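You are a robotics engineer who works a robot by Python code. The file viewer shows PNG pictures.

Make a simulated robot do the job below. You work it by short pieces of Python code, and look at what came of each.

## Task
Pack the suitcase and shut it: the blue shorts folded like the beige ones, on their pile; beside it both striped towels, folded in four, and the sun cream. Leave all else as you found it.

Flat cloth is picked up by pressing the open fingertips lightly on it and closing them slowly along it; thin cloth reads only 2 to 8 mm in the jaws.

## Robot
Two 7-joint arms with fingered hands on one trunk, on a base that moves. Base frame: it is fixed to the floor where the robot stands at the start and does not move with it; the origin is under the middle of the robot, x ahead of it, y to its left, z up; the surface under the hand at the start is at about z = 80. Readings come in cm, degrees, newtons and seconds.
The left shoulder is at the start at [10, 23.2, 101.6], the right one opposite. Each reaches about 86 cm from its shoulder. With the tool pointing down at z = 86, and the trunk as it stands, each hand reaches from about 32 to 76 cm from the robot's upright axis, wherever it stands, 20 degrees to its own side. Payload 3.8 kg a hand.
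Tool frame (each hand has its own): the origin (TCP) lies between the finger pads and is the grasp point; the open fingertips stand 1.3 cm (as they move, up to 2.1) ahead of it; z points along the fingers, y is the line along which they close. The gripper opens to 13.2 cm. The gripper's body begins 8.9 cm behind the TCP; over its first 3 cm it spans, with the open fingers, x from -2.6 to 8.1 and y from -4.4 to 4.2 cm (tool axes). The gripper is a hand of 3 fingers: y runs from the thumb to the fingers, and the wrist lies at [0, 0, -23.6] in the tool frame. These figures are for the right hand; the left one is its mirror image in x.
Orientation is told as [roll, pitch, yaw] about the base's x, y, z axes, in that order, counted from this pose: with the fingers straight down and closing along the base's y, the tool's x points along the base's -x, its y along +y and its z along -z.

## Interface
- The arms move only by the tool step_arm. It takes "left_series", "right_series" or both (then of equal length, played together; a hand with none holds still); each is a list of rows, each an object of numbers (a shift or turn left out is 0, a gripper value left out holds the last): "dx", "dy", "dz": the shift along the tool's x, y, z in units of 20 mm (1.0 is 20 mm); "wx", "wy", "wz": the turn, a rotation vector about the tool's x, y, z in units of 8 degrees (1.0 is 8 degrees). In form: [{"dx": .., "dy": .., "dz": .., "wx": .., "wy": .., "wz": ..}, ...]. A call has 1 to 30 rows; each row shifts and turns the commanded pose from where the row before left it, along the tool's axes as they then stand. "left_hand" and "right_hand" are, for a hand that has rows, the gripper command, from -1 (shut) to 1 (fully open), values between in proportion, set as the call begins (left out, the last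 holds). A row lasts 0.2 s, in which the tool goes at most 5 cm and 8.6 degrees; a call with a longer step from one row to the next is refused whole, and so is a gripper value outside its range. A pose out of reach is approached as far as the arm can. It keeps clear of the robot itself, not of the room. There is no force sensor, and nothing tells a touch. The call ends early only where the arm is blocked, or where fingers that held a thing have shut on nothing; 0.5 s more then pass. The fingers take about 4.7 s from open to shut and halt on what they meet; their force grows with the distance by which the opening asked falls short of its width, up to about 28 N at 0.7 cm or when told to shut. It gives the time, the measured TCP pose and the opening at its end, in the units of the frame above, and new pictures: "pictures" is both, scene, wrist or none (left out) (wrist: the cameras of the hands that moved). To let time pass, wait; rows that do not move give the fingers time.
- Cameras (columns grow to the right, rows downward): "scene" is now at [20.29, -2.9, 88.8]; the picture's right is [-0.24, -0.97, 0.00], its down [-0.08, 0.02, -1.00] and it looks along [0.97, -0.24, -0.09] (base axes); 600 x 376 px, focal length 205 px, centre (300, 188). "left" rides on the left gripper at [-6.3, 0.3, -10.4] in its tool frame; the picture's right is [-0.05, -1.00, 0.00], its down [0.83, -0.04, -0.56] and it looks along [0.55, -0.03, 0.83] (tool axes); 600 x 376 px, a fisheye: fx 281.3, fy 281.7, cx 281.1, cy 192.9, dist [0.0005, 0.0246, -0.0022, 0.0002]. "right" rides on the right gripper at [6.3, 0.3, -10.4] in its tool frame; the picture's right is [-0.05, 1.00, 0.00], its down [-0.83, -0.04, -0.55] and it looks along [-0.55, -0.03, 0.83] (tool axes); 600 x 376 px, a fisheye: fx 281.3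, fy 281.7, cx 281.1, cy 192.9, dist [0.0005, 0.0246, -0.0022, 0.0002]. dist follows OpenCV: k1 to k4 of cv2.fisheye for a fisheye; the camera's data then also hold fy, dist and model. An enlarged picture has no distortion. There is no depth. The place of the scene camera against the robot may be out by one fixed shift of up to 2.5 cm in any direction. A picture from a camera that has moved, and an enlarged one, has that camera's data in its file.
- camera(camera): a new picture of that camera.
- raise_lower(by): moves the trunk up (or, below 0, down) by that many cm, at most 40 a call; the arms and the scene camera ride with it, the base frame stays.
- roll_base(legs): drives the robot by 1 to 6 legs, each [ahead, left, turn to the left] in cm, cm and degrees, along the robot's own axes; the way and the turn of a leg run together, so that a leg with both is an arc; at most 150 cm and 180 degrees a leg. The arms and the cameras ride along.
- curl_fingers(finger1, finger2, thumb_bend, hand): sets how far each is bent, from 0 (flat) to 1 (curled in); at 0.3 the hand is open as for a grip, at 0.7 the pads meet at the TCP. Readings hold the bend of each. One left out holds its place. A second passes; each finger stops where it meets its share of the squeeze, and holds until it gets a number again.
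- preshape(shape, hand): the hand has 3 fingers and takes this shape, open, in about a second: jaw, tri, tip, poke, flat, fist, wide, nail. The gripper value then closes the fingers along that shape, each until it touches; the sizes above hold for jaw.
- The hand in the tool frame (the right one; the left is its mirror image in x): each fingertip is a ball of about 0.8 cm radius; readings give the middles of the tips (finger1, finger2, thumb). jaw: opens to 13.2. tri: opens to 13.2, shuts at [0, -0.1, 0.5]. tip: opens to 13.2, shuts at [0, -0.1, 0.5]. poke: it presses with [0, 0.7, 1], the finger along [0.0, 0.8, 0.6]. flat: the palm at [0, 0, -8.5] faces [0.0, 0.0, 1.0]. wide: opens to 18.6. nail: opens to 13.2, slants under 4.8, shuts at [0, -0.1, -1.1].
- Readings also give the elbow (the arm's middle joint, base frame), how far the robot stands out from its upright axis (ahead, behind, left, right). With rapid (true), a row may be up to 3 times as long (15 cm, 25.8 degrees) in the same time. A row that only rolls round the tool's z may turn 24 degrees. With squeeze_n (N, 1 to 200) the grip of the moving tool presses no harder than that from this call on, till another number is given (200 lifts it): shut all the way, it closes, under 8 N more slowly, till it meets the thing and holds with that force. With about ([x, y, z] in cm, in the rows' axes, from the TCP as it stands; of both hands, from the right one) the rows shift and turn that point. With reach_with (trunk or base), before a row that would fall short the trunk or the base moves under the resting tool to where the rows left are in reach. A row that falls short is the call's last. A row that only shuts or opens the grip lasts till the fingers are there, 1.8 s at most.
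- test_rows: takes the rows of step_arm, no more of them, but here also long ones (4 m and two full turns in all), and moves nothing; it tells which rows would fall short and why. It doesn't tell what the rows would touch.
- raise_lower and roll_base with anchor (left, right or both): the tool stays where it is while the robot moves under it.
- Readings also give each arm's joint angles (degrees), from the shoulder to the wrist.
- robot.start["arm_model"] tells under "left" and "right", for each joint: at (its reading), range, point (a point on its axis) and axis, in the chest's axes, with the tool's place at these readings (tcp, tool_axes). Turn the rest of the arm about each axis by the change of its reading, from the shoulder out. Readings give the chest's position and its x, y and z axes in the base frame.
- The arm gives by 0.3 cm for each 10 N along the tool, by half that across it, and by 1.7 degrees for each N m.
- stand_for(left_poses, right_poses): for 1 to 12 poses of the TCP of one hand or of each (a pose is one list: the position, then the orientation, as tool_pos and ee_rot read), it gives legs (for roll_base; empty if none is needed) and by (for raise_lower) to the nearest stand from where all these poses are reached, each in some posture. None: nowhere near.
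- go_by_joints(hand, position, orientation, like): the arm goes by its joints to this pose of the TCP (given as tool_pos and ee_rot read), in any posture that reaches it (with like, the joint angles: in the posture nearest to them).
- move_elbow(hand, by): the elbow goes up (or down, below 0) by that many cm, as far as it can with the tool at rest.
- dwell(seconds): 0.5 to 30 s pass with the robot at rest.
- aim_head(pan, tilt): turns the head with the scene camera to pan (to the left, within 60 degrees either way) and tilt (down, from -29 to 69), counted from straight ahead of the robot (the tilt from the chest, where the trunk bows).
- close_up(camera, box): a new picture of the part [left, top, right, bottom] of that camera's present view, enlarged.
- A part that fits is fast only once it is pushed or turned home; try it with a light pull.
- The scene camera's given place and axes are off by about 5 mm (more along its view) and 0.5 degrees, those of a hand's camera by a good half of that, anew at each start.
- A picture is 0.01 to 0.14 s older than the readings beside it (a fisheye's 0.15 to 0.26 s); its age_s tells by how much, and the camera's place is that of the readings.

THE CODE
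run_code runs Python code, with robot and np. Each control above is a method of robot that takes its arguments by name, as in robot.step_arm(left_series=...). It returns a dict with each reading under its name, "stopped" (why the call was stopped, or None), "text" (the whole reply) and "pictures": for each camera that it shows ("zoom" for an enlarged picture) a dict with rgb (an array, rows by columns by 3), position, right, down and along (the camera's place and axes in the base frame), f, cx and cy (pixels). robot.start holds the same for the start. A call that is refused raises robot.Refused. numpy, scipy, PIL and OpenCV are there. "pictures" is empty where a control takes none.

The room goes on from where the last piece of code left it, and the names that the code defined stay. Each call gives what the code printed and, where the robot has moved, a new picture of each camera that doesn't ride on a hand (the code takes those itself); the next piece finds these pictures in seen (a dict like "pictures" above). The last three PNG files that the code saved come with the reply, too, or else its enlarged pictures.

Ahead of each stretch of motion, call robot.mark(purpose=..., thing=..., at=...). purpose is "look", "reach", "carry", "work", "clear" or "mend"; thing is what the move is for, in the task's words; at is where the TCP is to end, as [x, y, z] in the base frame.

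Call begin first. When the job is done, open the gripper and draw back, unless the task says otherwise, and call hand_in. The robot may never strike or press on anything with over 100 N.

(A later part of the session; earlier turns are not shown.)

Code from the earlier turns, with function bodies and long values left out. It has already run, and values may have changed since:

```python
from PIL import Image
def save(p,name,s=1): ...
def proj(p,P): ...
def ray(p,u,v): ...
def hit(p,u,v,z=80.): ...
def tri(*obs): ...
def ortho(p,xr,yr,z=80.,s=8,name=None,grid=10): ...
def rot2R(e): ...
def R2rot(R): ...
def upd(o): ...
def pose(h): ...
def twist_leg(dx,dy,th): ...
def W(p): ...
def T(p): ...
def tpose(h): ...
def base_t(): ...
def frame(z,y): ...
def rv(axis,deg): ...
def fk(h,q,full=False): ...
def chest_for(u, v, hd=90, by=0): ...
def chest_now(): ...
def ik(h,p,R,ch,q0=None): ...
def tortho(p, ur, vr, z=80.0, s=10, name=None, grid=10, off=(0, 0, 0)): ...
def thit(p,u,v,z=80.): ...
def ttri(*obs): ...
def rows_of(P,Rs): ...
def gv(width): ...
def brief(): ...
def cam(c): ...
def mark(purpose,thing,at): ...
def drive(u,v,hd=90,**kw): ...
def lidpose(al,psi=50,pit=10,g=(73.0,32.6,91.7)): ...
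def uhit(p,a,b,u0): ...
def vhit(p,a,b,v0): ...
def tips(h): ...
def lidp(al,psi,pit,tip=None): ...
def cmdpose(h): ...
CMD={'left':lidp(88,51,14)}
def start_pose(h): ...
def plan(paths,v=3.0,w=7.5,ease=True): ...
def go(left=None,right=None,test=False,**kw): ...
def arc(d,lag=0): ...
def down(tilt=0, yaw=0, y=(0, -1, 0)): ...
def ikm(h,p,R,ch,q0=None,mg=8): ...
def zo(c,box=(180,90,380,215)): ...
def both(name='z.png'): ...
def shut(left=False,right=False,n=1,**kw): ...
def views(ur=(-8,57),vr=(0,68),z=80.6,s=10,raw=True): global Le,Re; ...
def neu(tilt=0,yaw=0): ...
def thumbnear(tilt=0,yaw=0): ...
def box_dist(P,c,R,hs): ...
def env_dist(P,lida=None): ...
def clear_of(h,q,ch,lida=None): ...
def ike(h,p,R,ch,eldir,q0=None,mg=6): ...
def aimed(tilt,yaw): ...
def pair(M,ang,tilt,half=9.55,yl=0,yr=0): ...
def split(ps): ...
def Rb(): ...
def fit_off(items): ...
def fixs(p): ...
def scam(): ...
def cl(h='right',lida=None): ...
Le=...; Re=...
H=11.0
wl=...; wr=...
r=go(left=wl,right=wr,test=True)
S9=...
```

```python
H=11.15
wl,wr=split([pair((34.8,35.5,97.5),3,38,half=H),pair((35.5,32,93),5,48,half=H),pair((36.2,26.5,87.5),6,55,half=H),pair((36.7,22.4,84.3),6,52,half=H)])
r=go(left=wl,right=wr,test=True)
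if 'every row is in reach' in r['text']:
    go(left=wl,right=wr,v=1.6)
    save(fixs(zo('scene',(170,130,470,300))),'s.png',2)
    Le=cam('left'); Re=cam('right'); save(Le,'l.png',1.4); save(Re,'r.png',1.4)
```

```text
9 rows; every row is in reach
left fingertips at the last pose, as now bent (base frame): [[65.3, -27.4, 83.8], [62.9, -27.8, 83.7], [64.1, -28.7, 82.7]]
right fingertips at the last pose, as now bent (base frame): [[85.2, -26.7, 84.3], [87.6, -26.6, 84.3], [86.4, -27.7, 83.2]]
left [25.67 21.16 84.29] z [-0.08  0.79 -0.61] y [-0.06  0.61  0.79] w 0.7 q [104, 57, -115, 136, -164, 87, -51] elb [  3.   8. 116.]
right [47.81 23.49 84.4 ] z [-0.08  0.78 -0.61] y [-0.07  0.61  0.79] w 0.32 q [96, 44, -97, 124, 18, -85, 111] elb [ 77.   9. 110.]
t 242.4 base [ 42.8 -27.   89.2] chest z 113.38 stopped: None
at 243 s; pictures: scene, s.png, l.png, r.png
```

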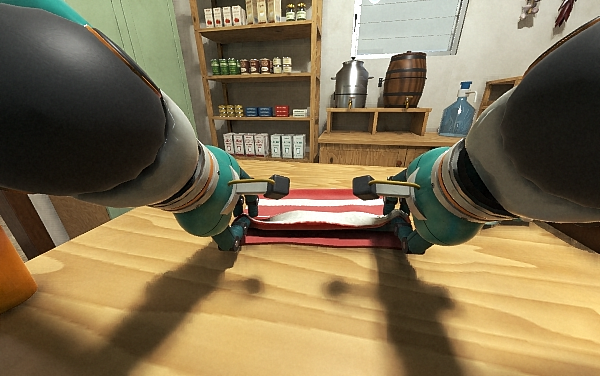

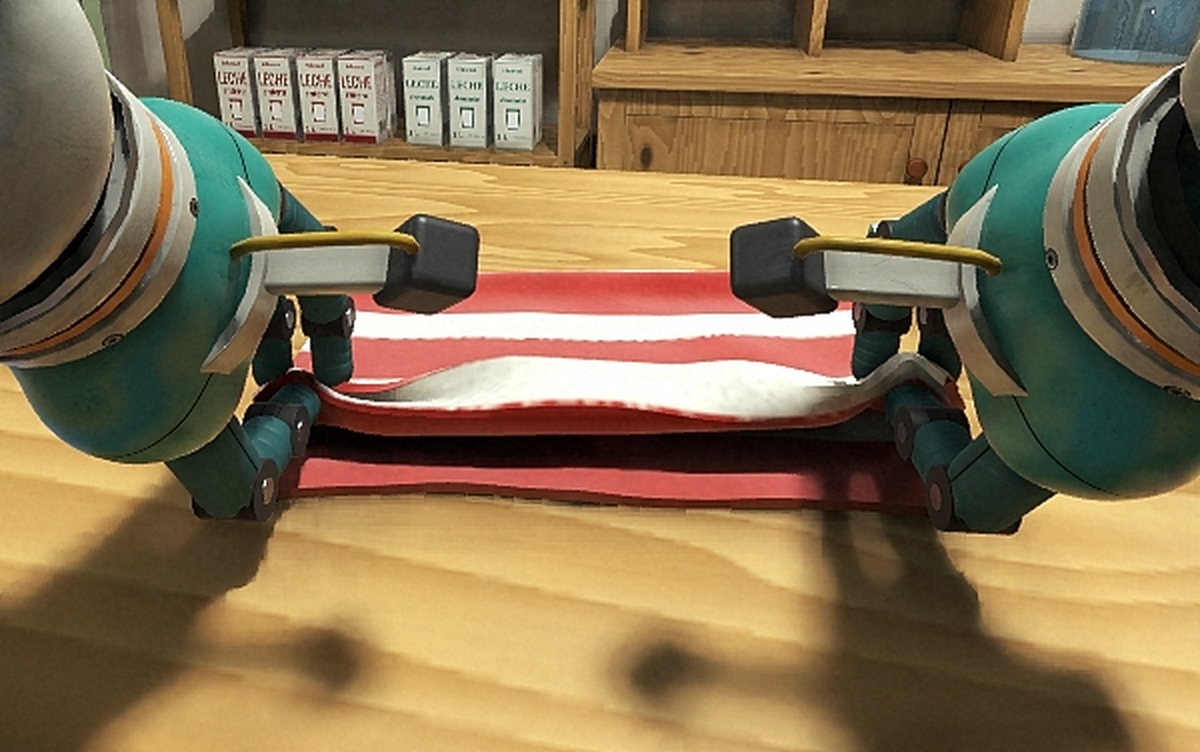

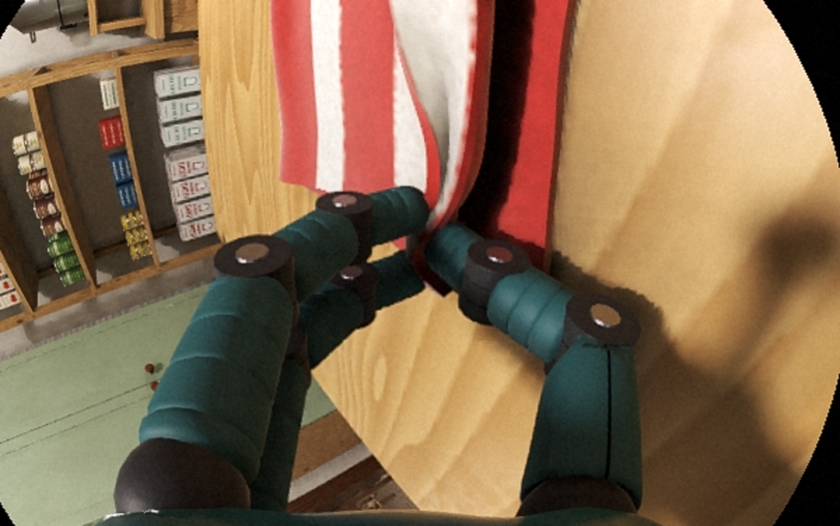

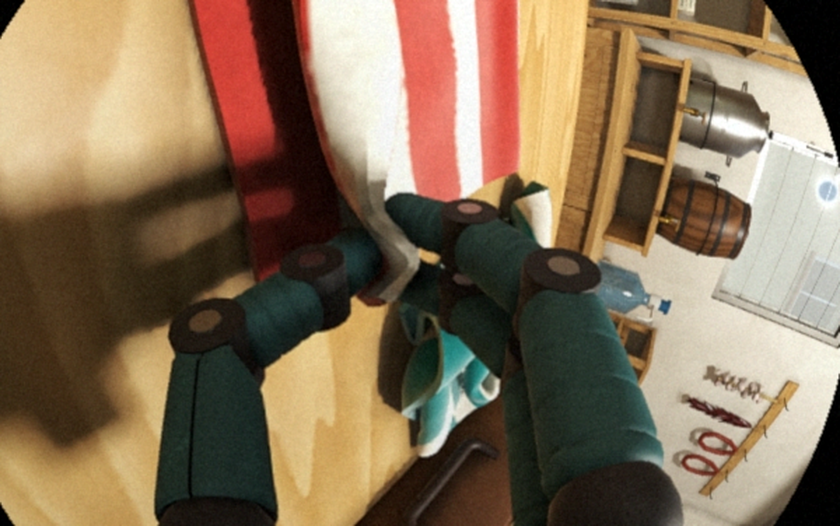

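```python
wl,wr=split([pair((36.7,22.0,85.1),6,49,half=H),pair((36.9,19,85.2),6,42,half=H+0.5),pair((37,17,88),6,30,half=H+1.5),pair((37,21,99),6,8,half=H+3)])
go(left=wl,right=wr,lg=gv(6),rg=gv(6),v=[0.18,0.8,1.5,2.5])
save(fixs(zo('scene',(170,130,470,300))),'s.png',2)
Le=cam('left'); Re=cam('right'); S9=scam()
Image.fromarray(np.hstack([tortho(p,(12,58),(8,50),z=81,s=12,grid=5) for p in(Le,Re,S9)])).save('o.png')
```

```text
left [22.95 19.48 99.02] z [-0.01  0.14 -0.99] y [-0.11  0.98  0.14] w 6.03 q [131, 75, -103, 116, -76, 73, -110] elb [ -1.   0. 129.]
right [51.11 22.37 99.1 ] z [-0.02  0.14 -0.99] y [-0.11  0.98  0.14] w 6.01 q [115, 54, -78, 103, 96, -86, 68] elb [ 79.   8. 122.]
t 246.9 base [ 42.8 -27.   89.2] chest z 113.4 stopped: None
at 247 s; pictures: scene, s.png, o.png
```

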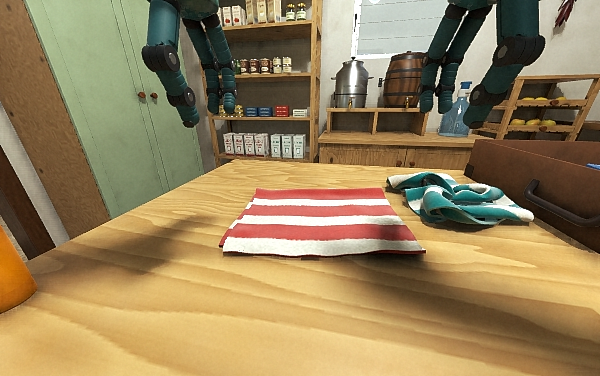

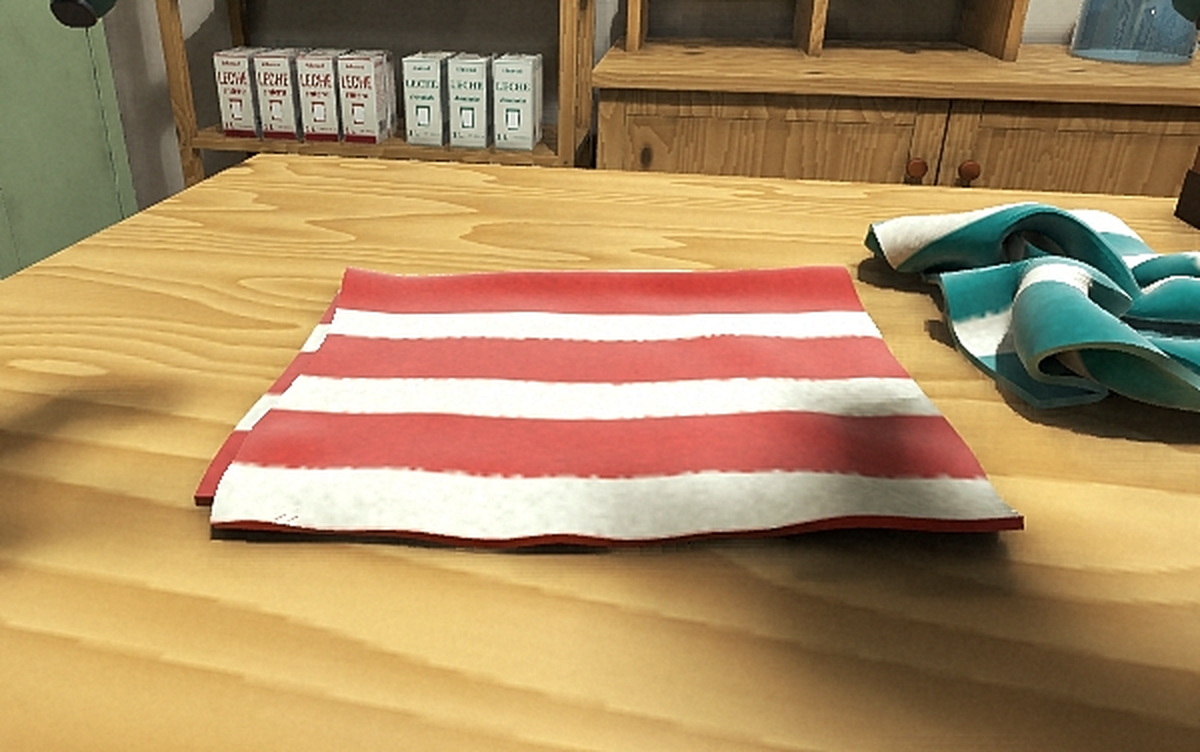

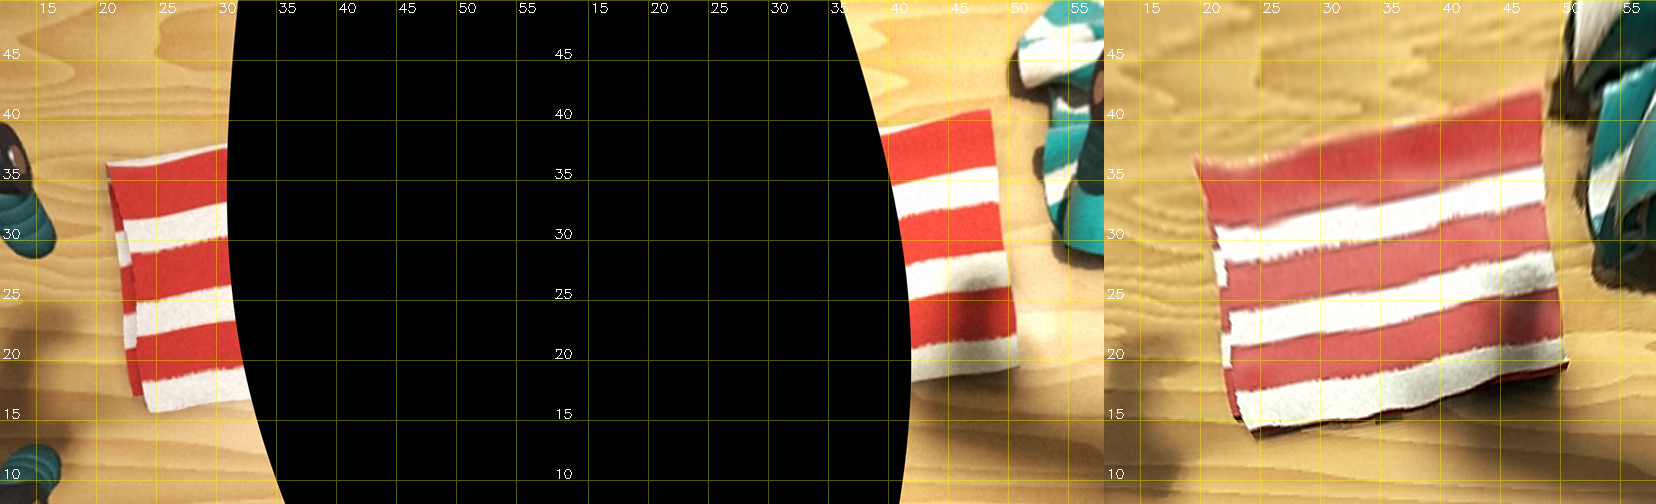

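```python
mark('reach','red striped towel',(36,28.3,81.6))
gL=np.array([36.0,28.4,81.5]); RL=neu(0,8)
wl=[((30,25,94),aimed(3,60)),(gL+[0,0,4],RL),(gL,RL)]
wr=[((62,10,105),aimed(4,40)),((70,-3,111),neu(0,0)),((70,-3.5,111.3),neu(0,0))]
r=go(left=wl,right=wr,test=True)
if 'every row is in reach' in r['text']:
    go(left=wl,right=wr,lg=gv(9),rg=gv(9),v=[2.8,2.8,1]); print(T(tips('left')).round(2))
    shut(left=True); shut(left=True); brief()
    save(fixs(zo('scene',(170,130,470,300))),'s.png',2); Le=cam('left'); save(Le,'l.png',1.4)
```

```text
17 rows; every row is in reach
left fingertips at the last pose, as now bent (base frame): [[71.2, -20.3, 81.0], [71.3, -22.7, 81.0], [78.9, -21.0, 81.1]]
right fingertips at the last pose, as now bent (base frame): [[102.5, -56.8, 110.8], [102.7, -54.4, 110.7], [110.2, -56.2, 110.9]]
left [36.14 28.38 81.97] z [-0.01  0.   -1.  ] y [-0.99 -0.14  0.01] w 8.93 q [116, 37, -111, 76, -68, 61, -26] elb [ 16.  11. 119.]
right [ 70.09  -3.68 111.26] z [-0.  0. -1.] y [-1. -0.  0.] w 8.84 q [119, 106, -51, 140, 138, -103, -20] elb [ 96. -15. 126.]
t 251.1 base [ 42.8 -27.   89.2] chest z 113.31 stopped: None
[[30.73 28.75 81.5 ]
 [31.04 26.43 81.46]
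 [41.32 29.12 81.57]]
left [36.04 28.48 81.87] z [ 0.  0. -1.] y [-0.99 -0.14 -0.  ] w 2.14 q [116, 37, -111, 76, -69, 60, -26] elb [ 16.  11. 119.]
right [ 70.09  -3.63 111.3 ] z [-0.  0. -1.] y [-1.  0.  0.] w 8.84 q [119, 106, -51, 140, 138, -103, -20] elb [ 96. -15. 126.]
t 254.0 base [ 42.8 -27.   89.2] chest z 113.29 stopped: None
at 254 s; pictures: scene, s.png, l.png
```

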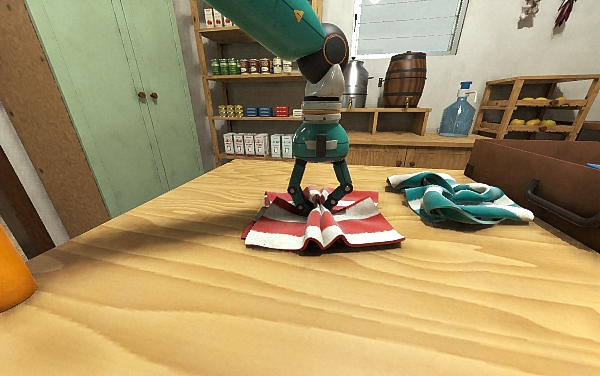

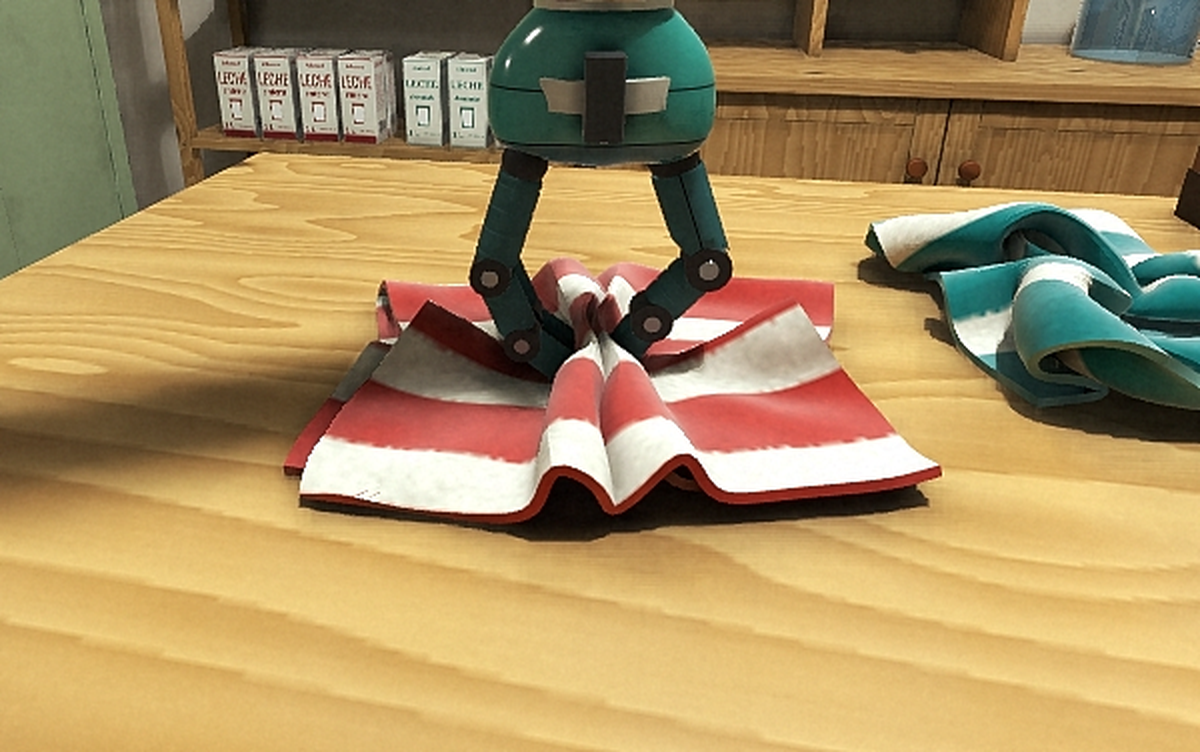

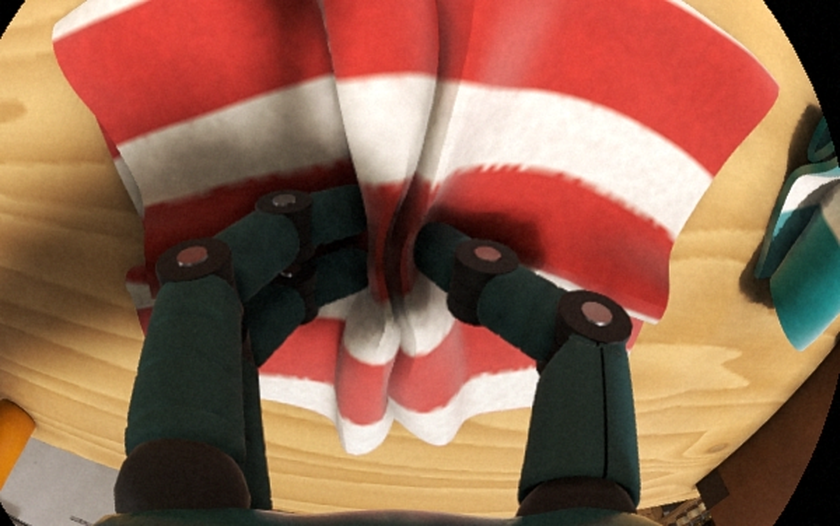

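```python
go(left=[(gL+[0,0,8.5],RL)],v=1.3)
save(fixs(zo('scene',(170,110,470,290))),'s.png',2); Le=cam('left'); save(Le,'l.png',1.4); save(zo('right',(330,150,600,376)),'r.png',1.5)
```

```text
left [36.05 28.38 89.94] z [ 0. -0. -1.] y [-0.99 -0.14 -0.  ] w 1.73 q [123, 41, -108, 79, -65, 68, -27] elb [ 14.  10. 124.]
right [ 70.1   -3.58 111.3 ] z [-0.  0. -1.] y [-1.  0.  0.] w 8.84 q [119, 106, -51, 140, 138, -103, -20] elb [ 96. -15. 126.]
t 255.9 base [ 42.8 -27.   89.2] chest z 113.28 stopped: None
at 256 s; pictures: scene, s.png, l.png, r.png
```

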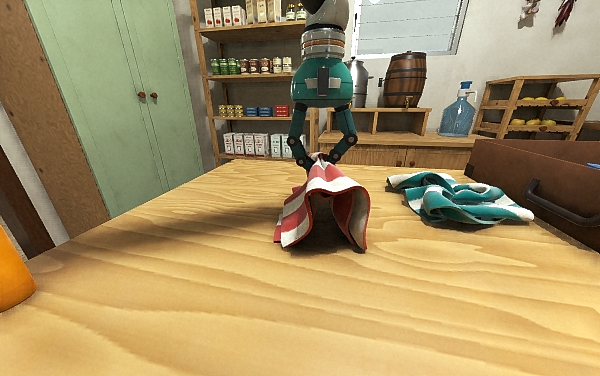

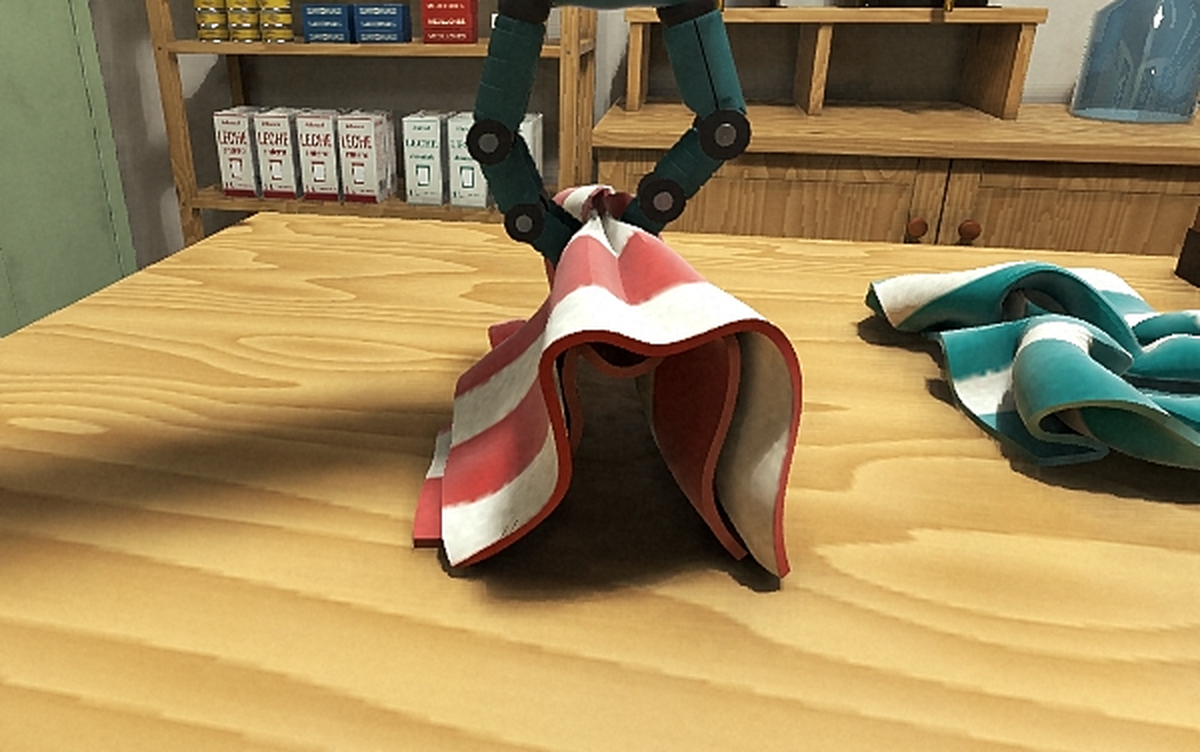

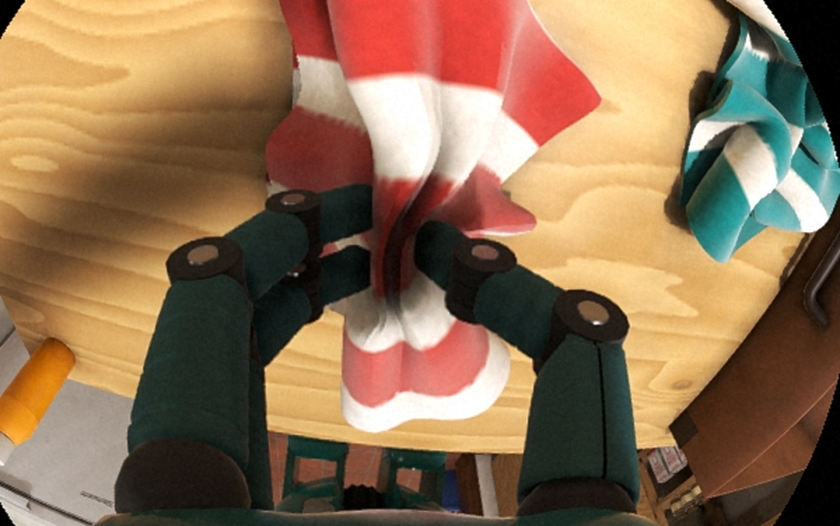

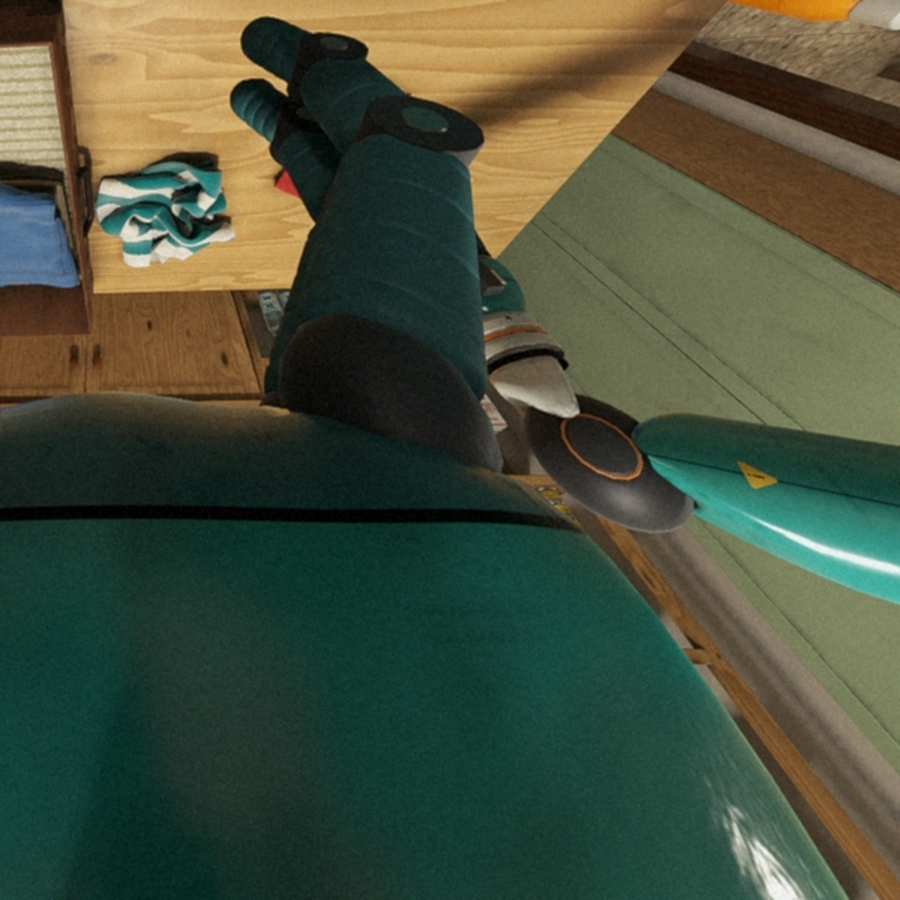

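```python
def side(t,yaw=0): return rv([0,0,1],yaw)@rv([0,1,0],-t)@neu()
mark('work','red striped towel',(26,24,85))
wl=[((38,27,94),side(22,5)),((42,25,93.5),side(52,2)),((41,24.5,90),side(60)),((34,24.5,88.3),side(60)),((28.5,24.5,85.6),side(55)),((27.5,24.5,84.3),side(52))]
r=go(left=wl,test=True)
if 'every row is in reach' in r['text']:
    go(left=wl,v=1.6)
    save(fixs(zo('scene',(170,130,470,310))),'s.png',2); Le=cam('left'); save(Le,'l.png',1.4)
```

```text
15 rows; every row is in reach
left fingertips at the last pose, as now bent (base frame): [[65.9, -23.2, 83.1], [65.7, -25.6, 83.0], [67.1, -24.5, 85.2]]
left [27.51 24.46 84.24] z [ 0.79  0.   -0.62] y [-0.62 -0.   -0.79] w 1.46 q [75, 70, -72, 88, -40, 50, -84] elb [ -5.   0. 109.]
right [ 70.1   -3.57 111.29] z [-0.  0. -1.] y [-1.  0.  0.] w 8.84 q [118, 106, -51, 140, 137, -103, -20] elb [ 96. -15. 126.]
t 260.8 base [ 42.8 -27.   89.2] chest z 113.39 stopped: None
at 261 s; pictures: scene, s.png, l.png
```

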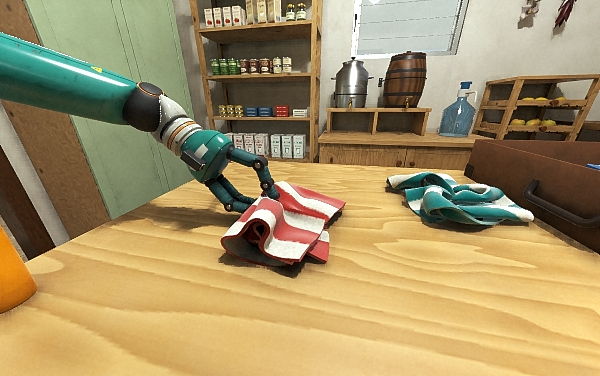

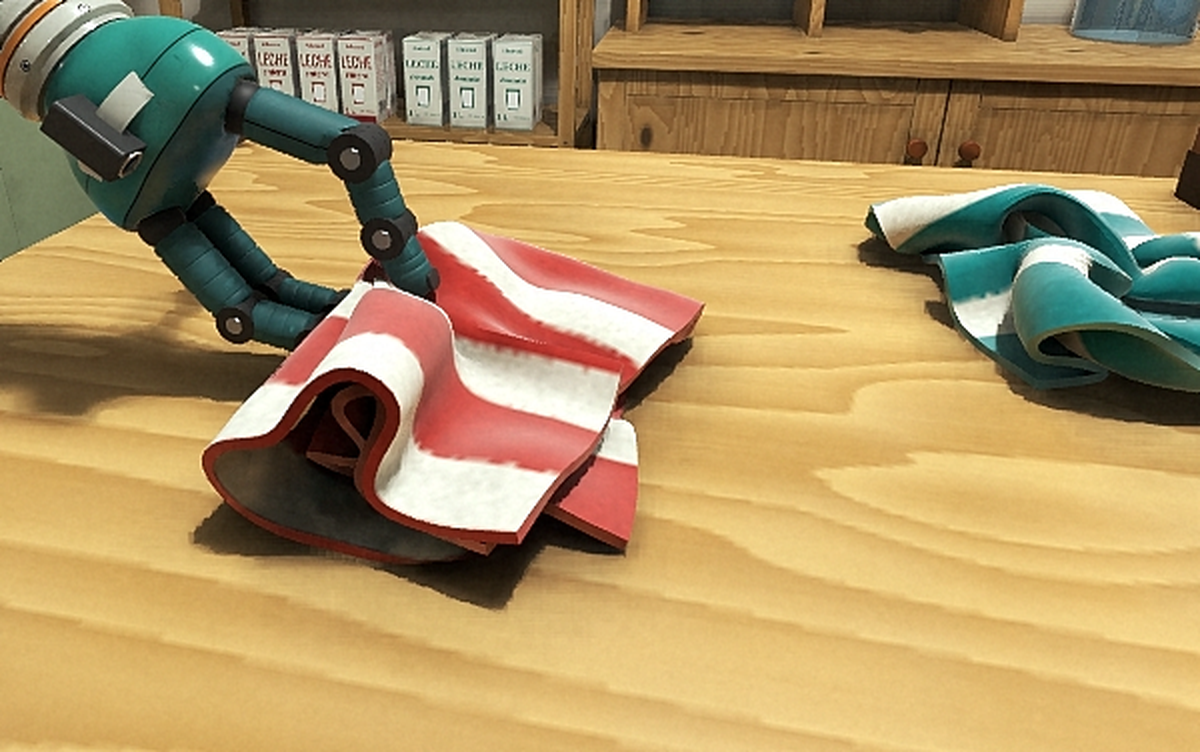

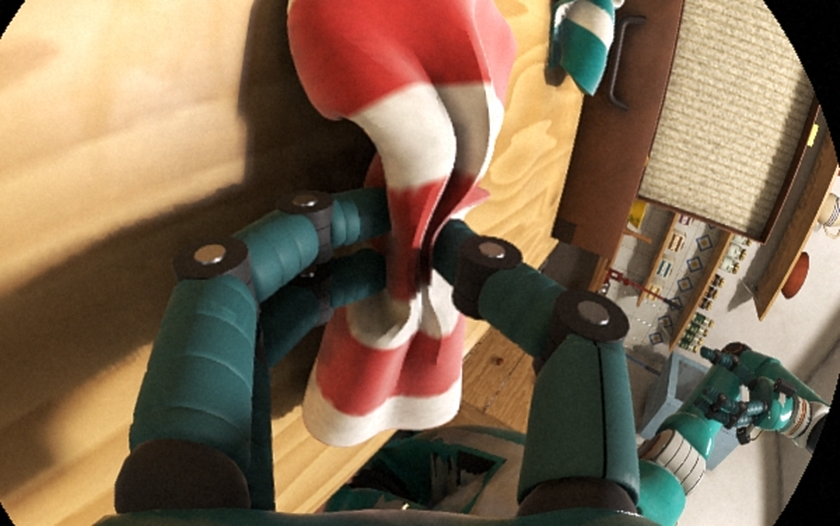

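```python
wl=[((27.3,24.5,85.6),side(50)),((23,24.5,85.8),side(45)),((19,24.5,88),side(38)),((20,22,97),side(18))]
go(left=wl,lg=gv(7),v=[0.16,0.8,1.5,2.5])
save(fixs(zo('scene',(170,130,470,310))),'s.png',2); Le=cam('left'); save(Le,'l.png',1.4); tortho(Le,(15,45),(8,40),z=82,s=22,grid=5,name='o.png');
```

```text
left [20.02 21.97 96.97] z [ 0.3   0.   -0.95] y [-0.95 -0.   -0.3 ] w 7.04 q [105, 82, -81, 103, -65, 73, -48] elb [ -6.  -1. 121.]
right [ 70.11  -3.57 111.28] z [-0.  0. -1.] y [-1.  0.  0.] w 8.84 q [118, 106, -51, 140, 137, -103, -20] elb [ 96. -15. 126.]
t 265.9 base [ 42.8 -27.   89.2] chest z 113.41 stopped: None
at 266 s; pictures: scene, s.png, l.png, o.png
```

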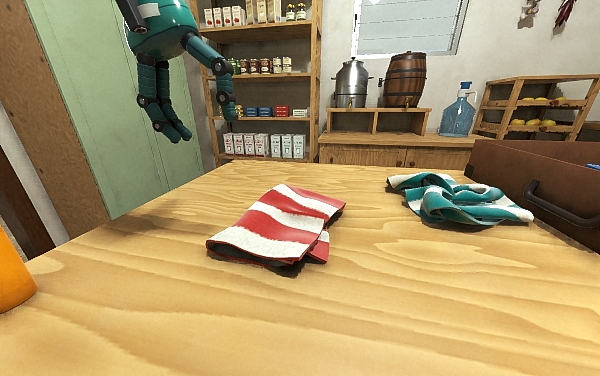

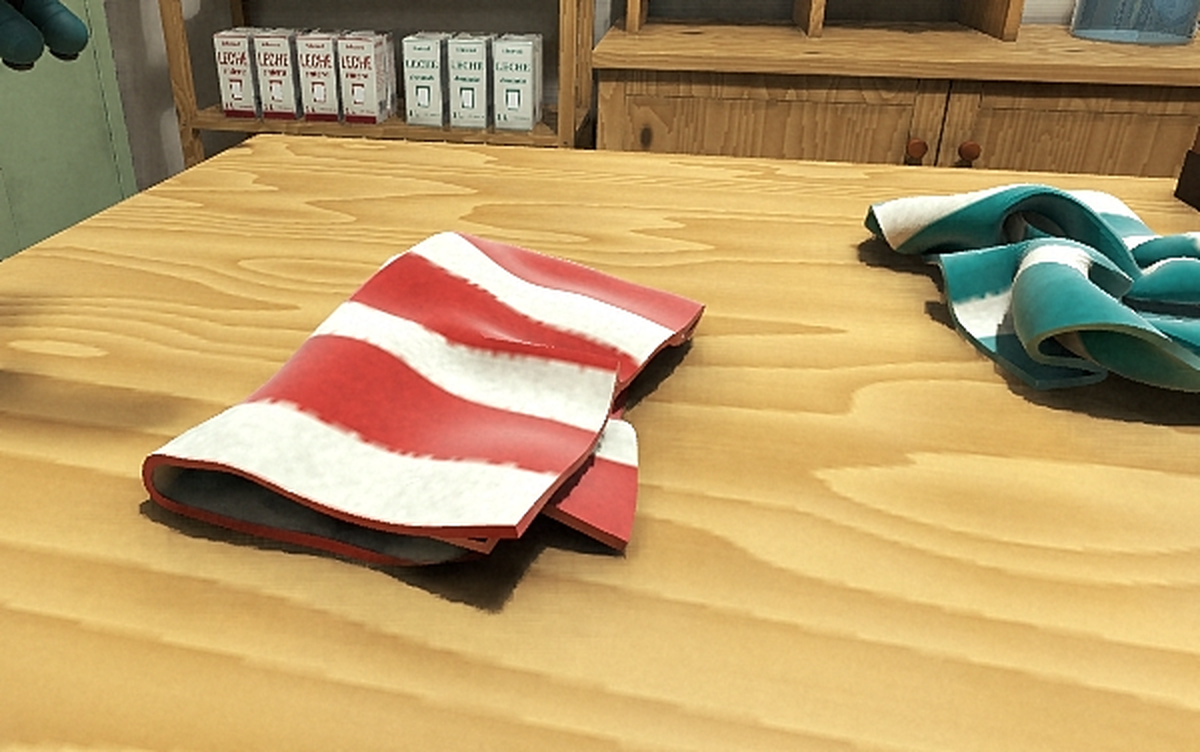

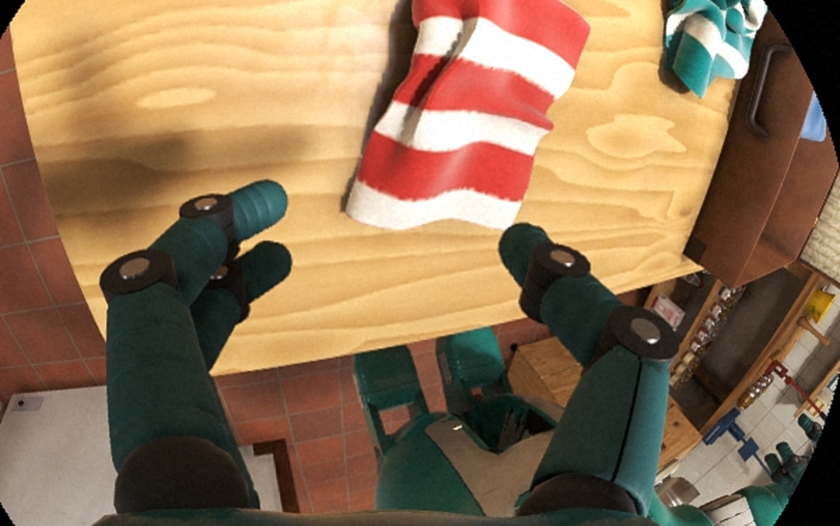

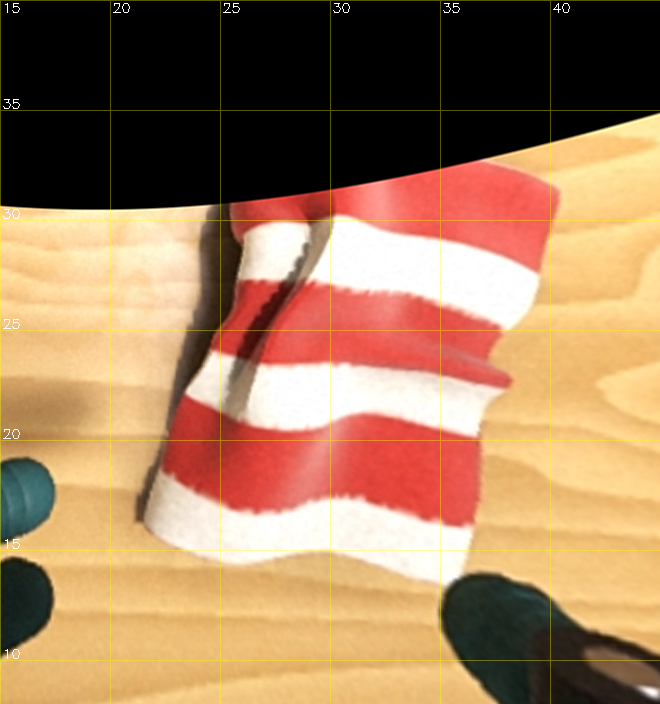

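```python
Zs=fixs(zo('scene',(170,130,470,310)))
mark('mend','red striped towel',(34.5,15.8,81.5))
drive(27,-28,90); CMD.clear()
o=upd(robot.aim_head(pan=0,tilt=25))
wl=[((5,26,98),neu(5,10)),((8,30,98),neu(8,20))]; wr=[((46,6,101),neu(0,-5)),((35,15,90),neu(0,-12))]
go(left=wl,right=wr,lg=gv(4.5),rg=gv(5),v=2.5)
Re=cam('right'); save(Re,'r.png',1.6); Zs2=fixs(zo('scene',(230,170,480,330))); save(Zs2,'s.png',2); tortho(Re,(18,48),(5,38),z=81.8,s=22,grid=5,name='o.png');
```

```text
drive: [ 26.6 -27.9  90.5] None head pan, tilt: [12.0, 21.9]
left [ 8.05 29.97 97.95] z [-0.05  0.13 -0.99] y [-0.94 -0.34 -0.  ] w 4.52 q [115, 59, -86, 86, -82, 83, -19] elb [-12.   6. 123.]
right [34.97 14.95 89.93] z [ 0. -0. -1.] y [-0.98  0.2  -0.  ] w 4.97 q [102, 53, -76, 112, 92, -85, 4] elb [ 64.   8. 116.]
t 272.6 base [ 26.6 -28.   90.5] chest z 113.33 stopped: None
at 273 s; pictures: scene, r.png, s.png, o.png
```

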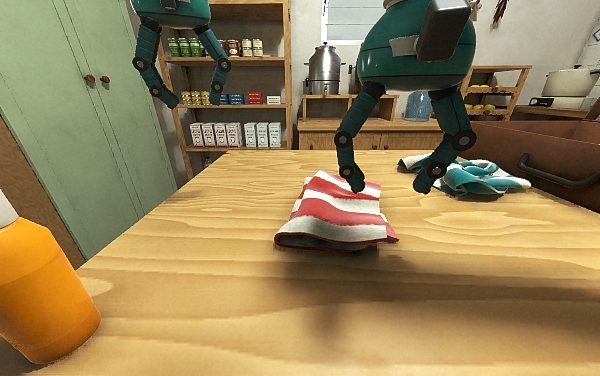

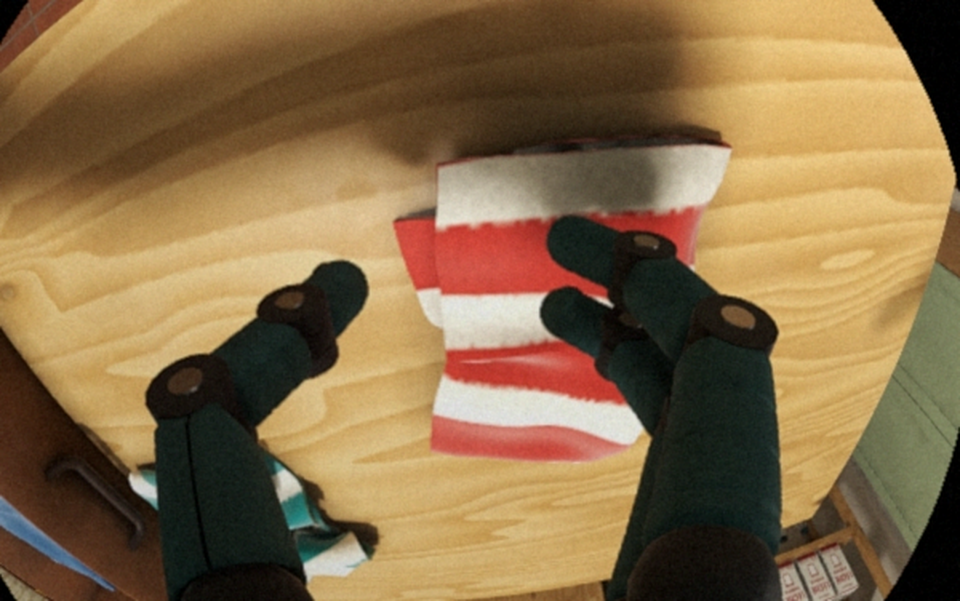

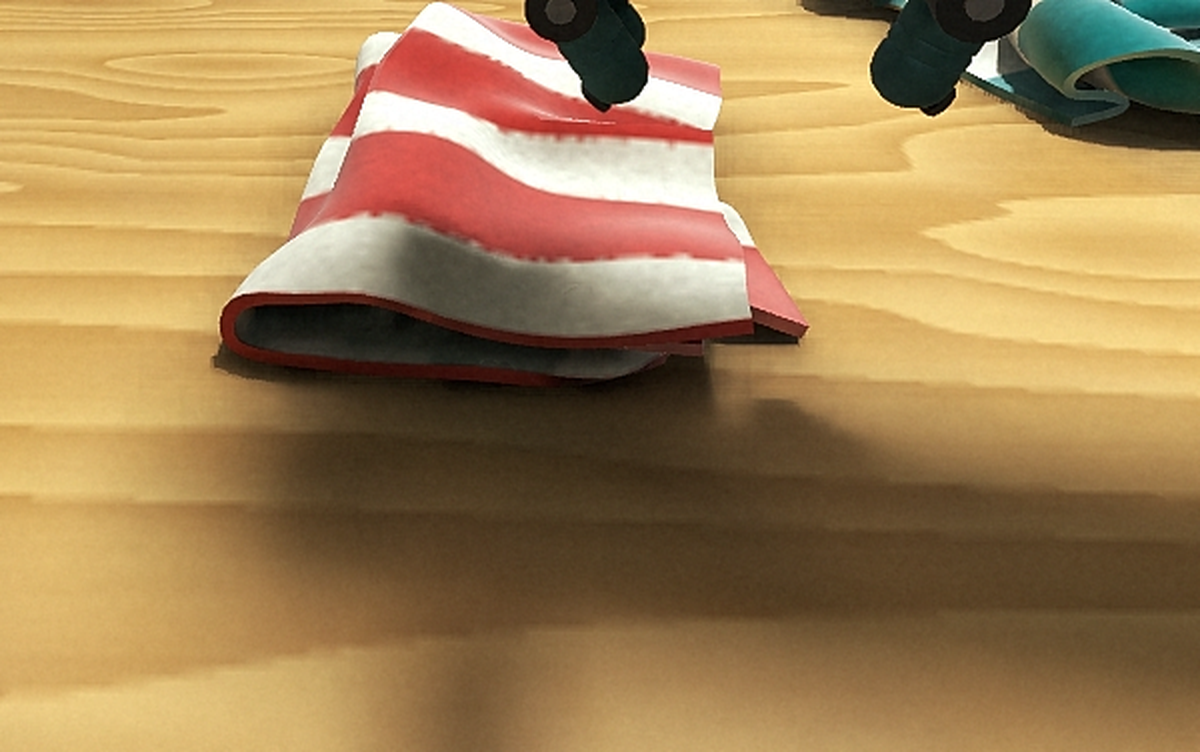

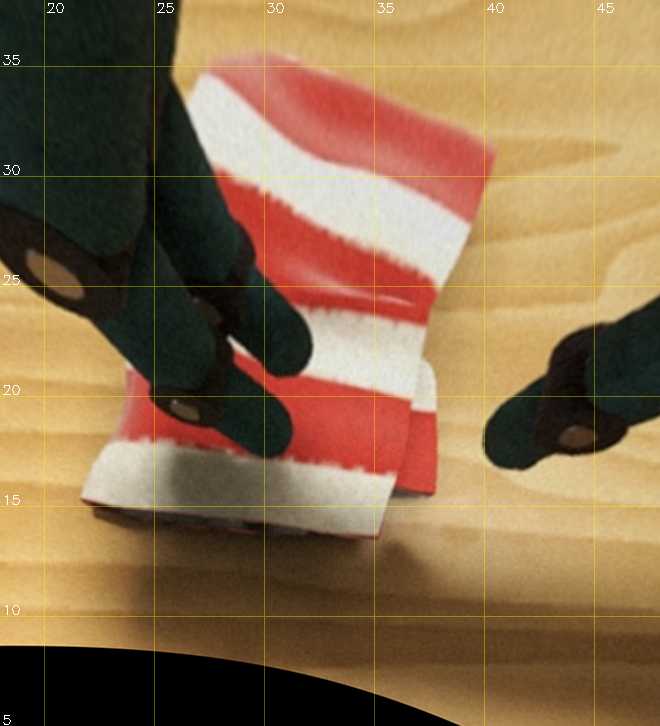

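```python
RR=aimed(20,-5)
go(right=[((31,14.5,88),aimed(12,25)),((27.8,15.6,84.5),RR),((27.8,15.8,83.1),RR)],rg=gv(6),v=[2,2,1],quiet=True); print(T(tips('right')).round(2))
a=fixs(zo('scene',(230,170,480,330)))
go(right=[((28.1,20.2,83.15),RR)],v=0.9); print(T(tips('right')).round(2))
b=fixs(zo('scene',(230,170,480,330))); Image.fromarray(np.vstack([a['rgb'],b['rgb']])).resize((900,1128)).save('s.png'); save(zo('right'),'r.png',1.3)
```

```text
[[26.92 19.62 83.78]
 [29.28 19.25 83.89]
 [27.43 12.22 81.29]]
left [ 8.01 29.97 97.98] z [-0.05  0.13 -0.99] y [-0.94 -0.34 -0.  ] w 4.52 q [115, 59, -86, 86, -82, 83, -19] elb [-12.   6. 123.]
right [28.1  20.11 83.13] z [ 0.03  0.34 -0.94] y [0.08 0.94 0.34] w 5.92 q [97, 37, -80, 107, 61, -85, 99] elb [ 57.  10. 110.]
t 277.4 base [ 26.6 -28.   90.5] chest z 113.33 stopped: None
[[27.25 23.99 83.8 ]
 [29.61 23.62 83.91]
 [27.77 16.59 81.33]]
at 279 s; pictures: scene, s.png, r.png
```

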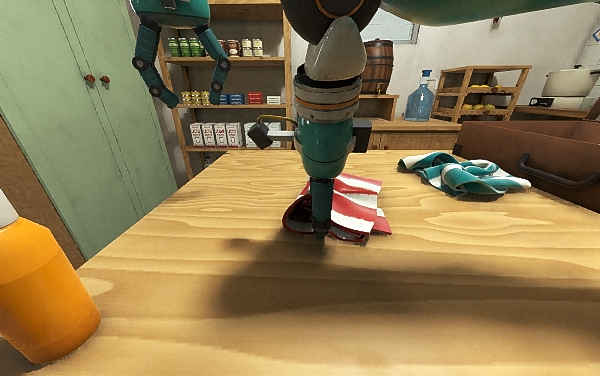

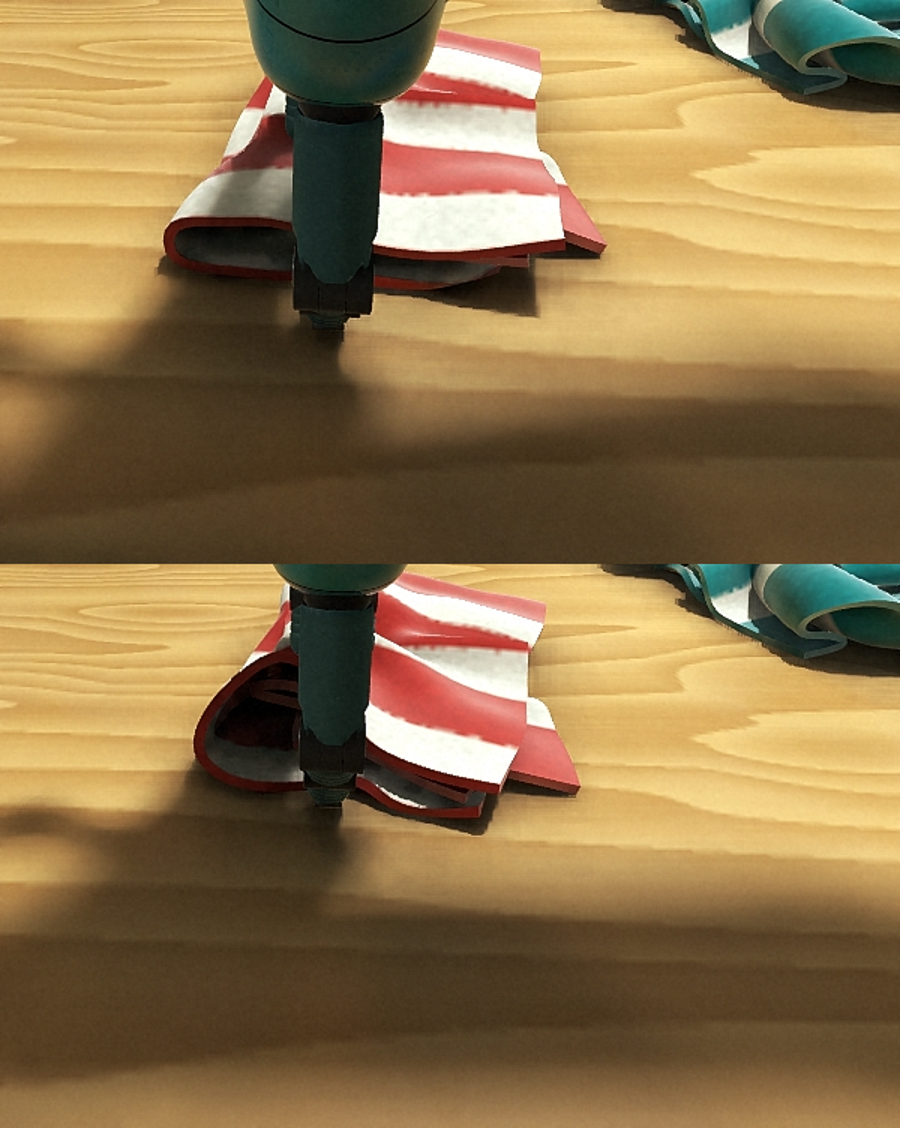

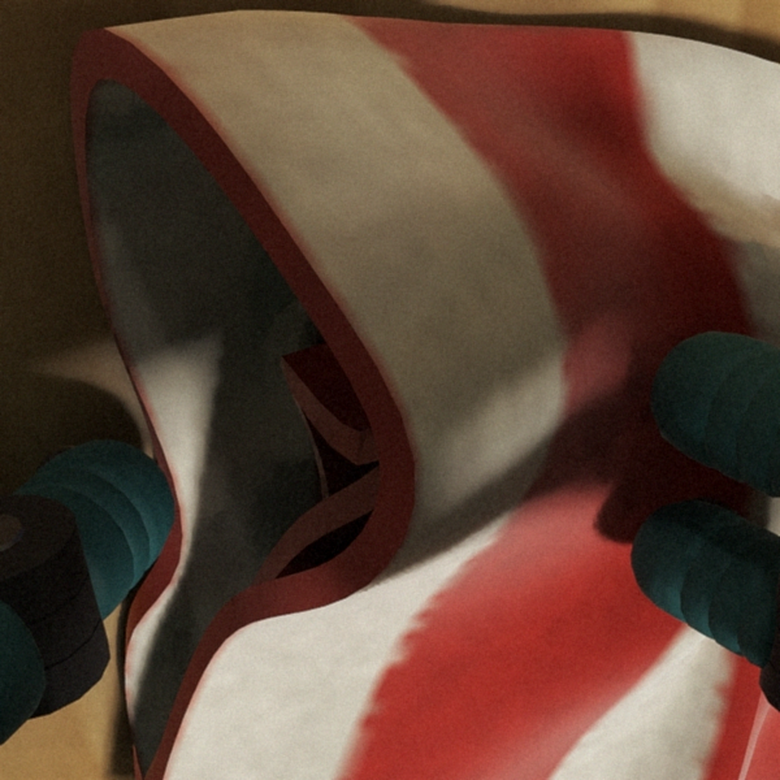

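```python
go(right=[((28.2,18.2,83.3),RR),((28.4,17.2,84.3),RR)],v=0.9); print(T(tips('right')).round(2))
b=fixs(zo('scene',(230,170,480,330))); save(b,'s.png',1.6); Zr=zo('right'); save(Zr,'r.png',1.3)
```

```text
left [ 8.02 29.97 97.94] z [-0.05  0.13 -0.99] y [-0.94 -0.34 -0.  ] w 4.52 q [115, 59, -86, 86, -82, 83, -19] elb [-12.   5. 123.]
right [28.39 17.14 84.32] z [ 0.03  0.34 -0.94] y [0.08 0.94 0.34] w 5.92 q [97, 38, -80, 114, 61, -88, 104] elb [ 57.  10. 111.]
t 281.3 base [ 26.6 -27.9  90.5] chest z 113.43 stopped: None
[[27.54 21.02 85.  ]
 [29.91 20.65 85.11]
 [28.06 13.62 82.51]]
at 281 s; pictures: scene, s.png, r.png
```

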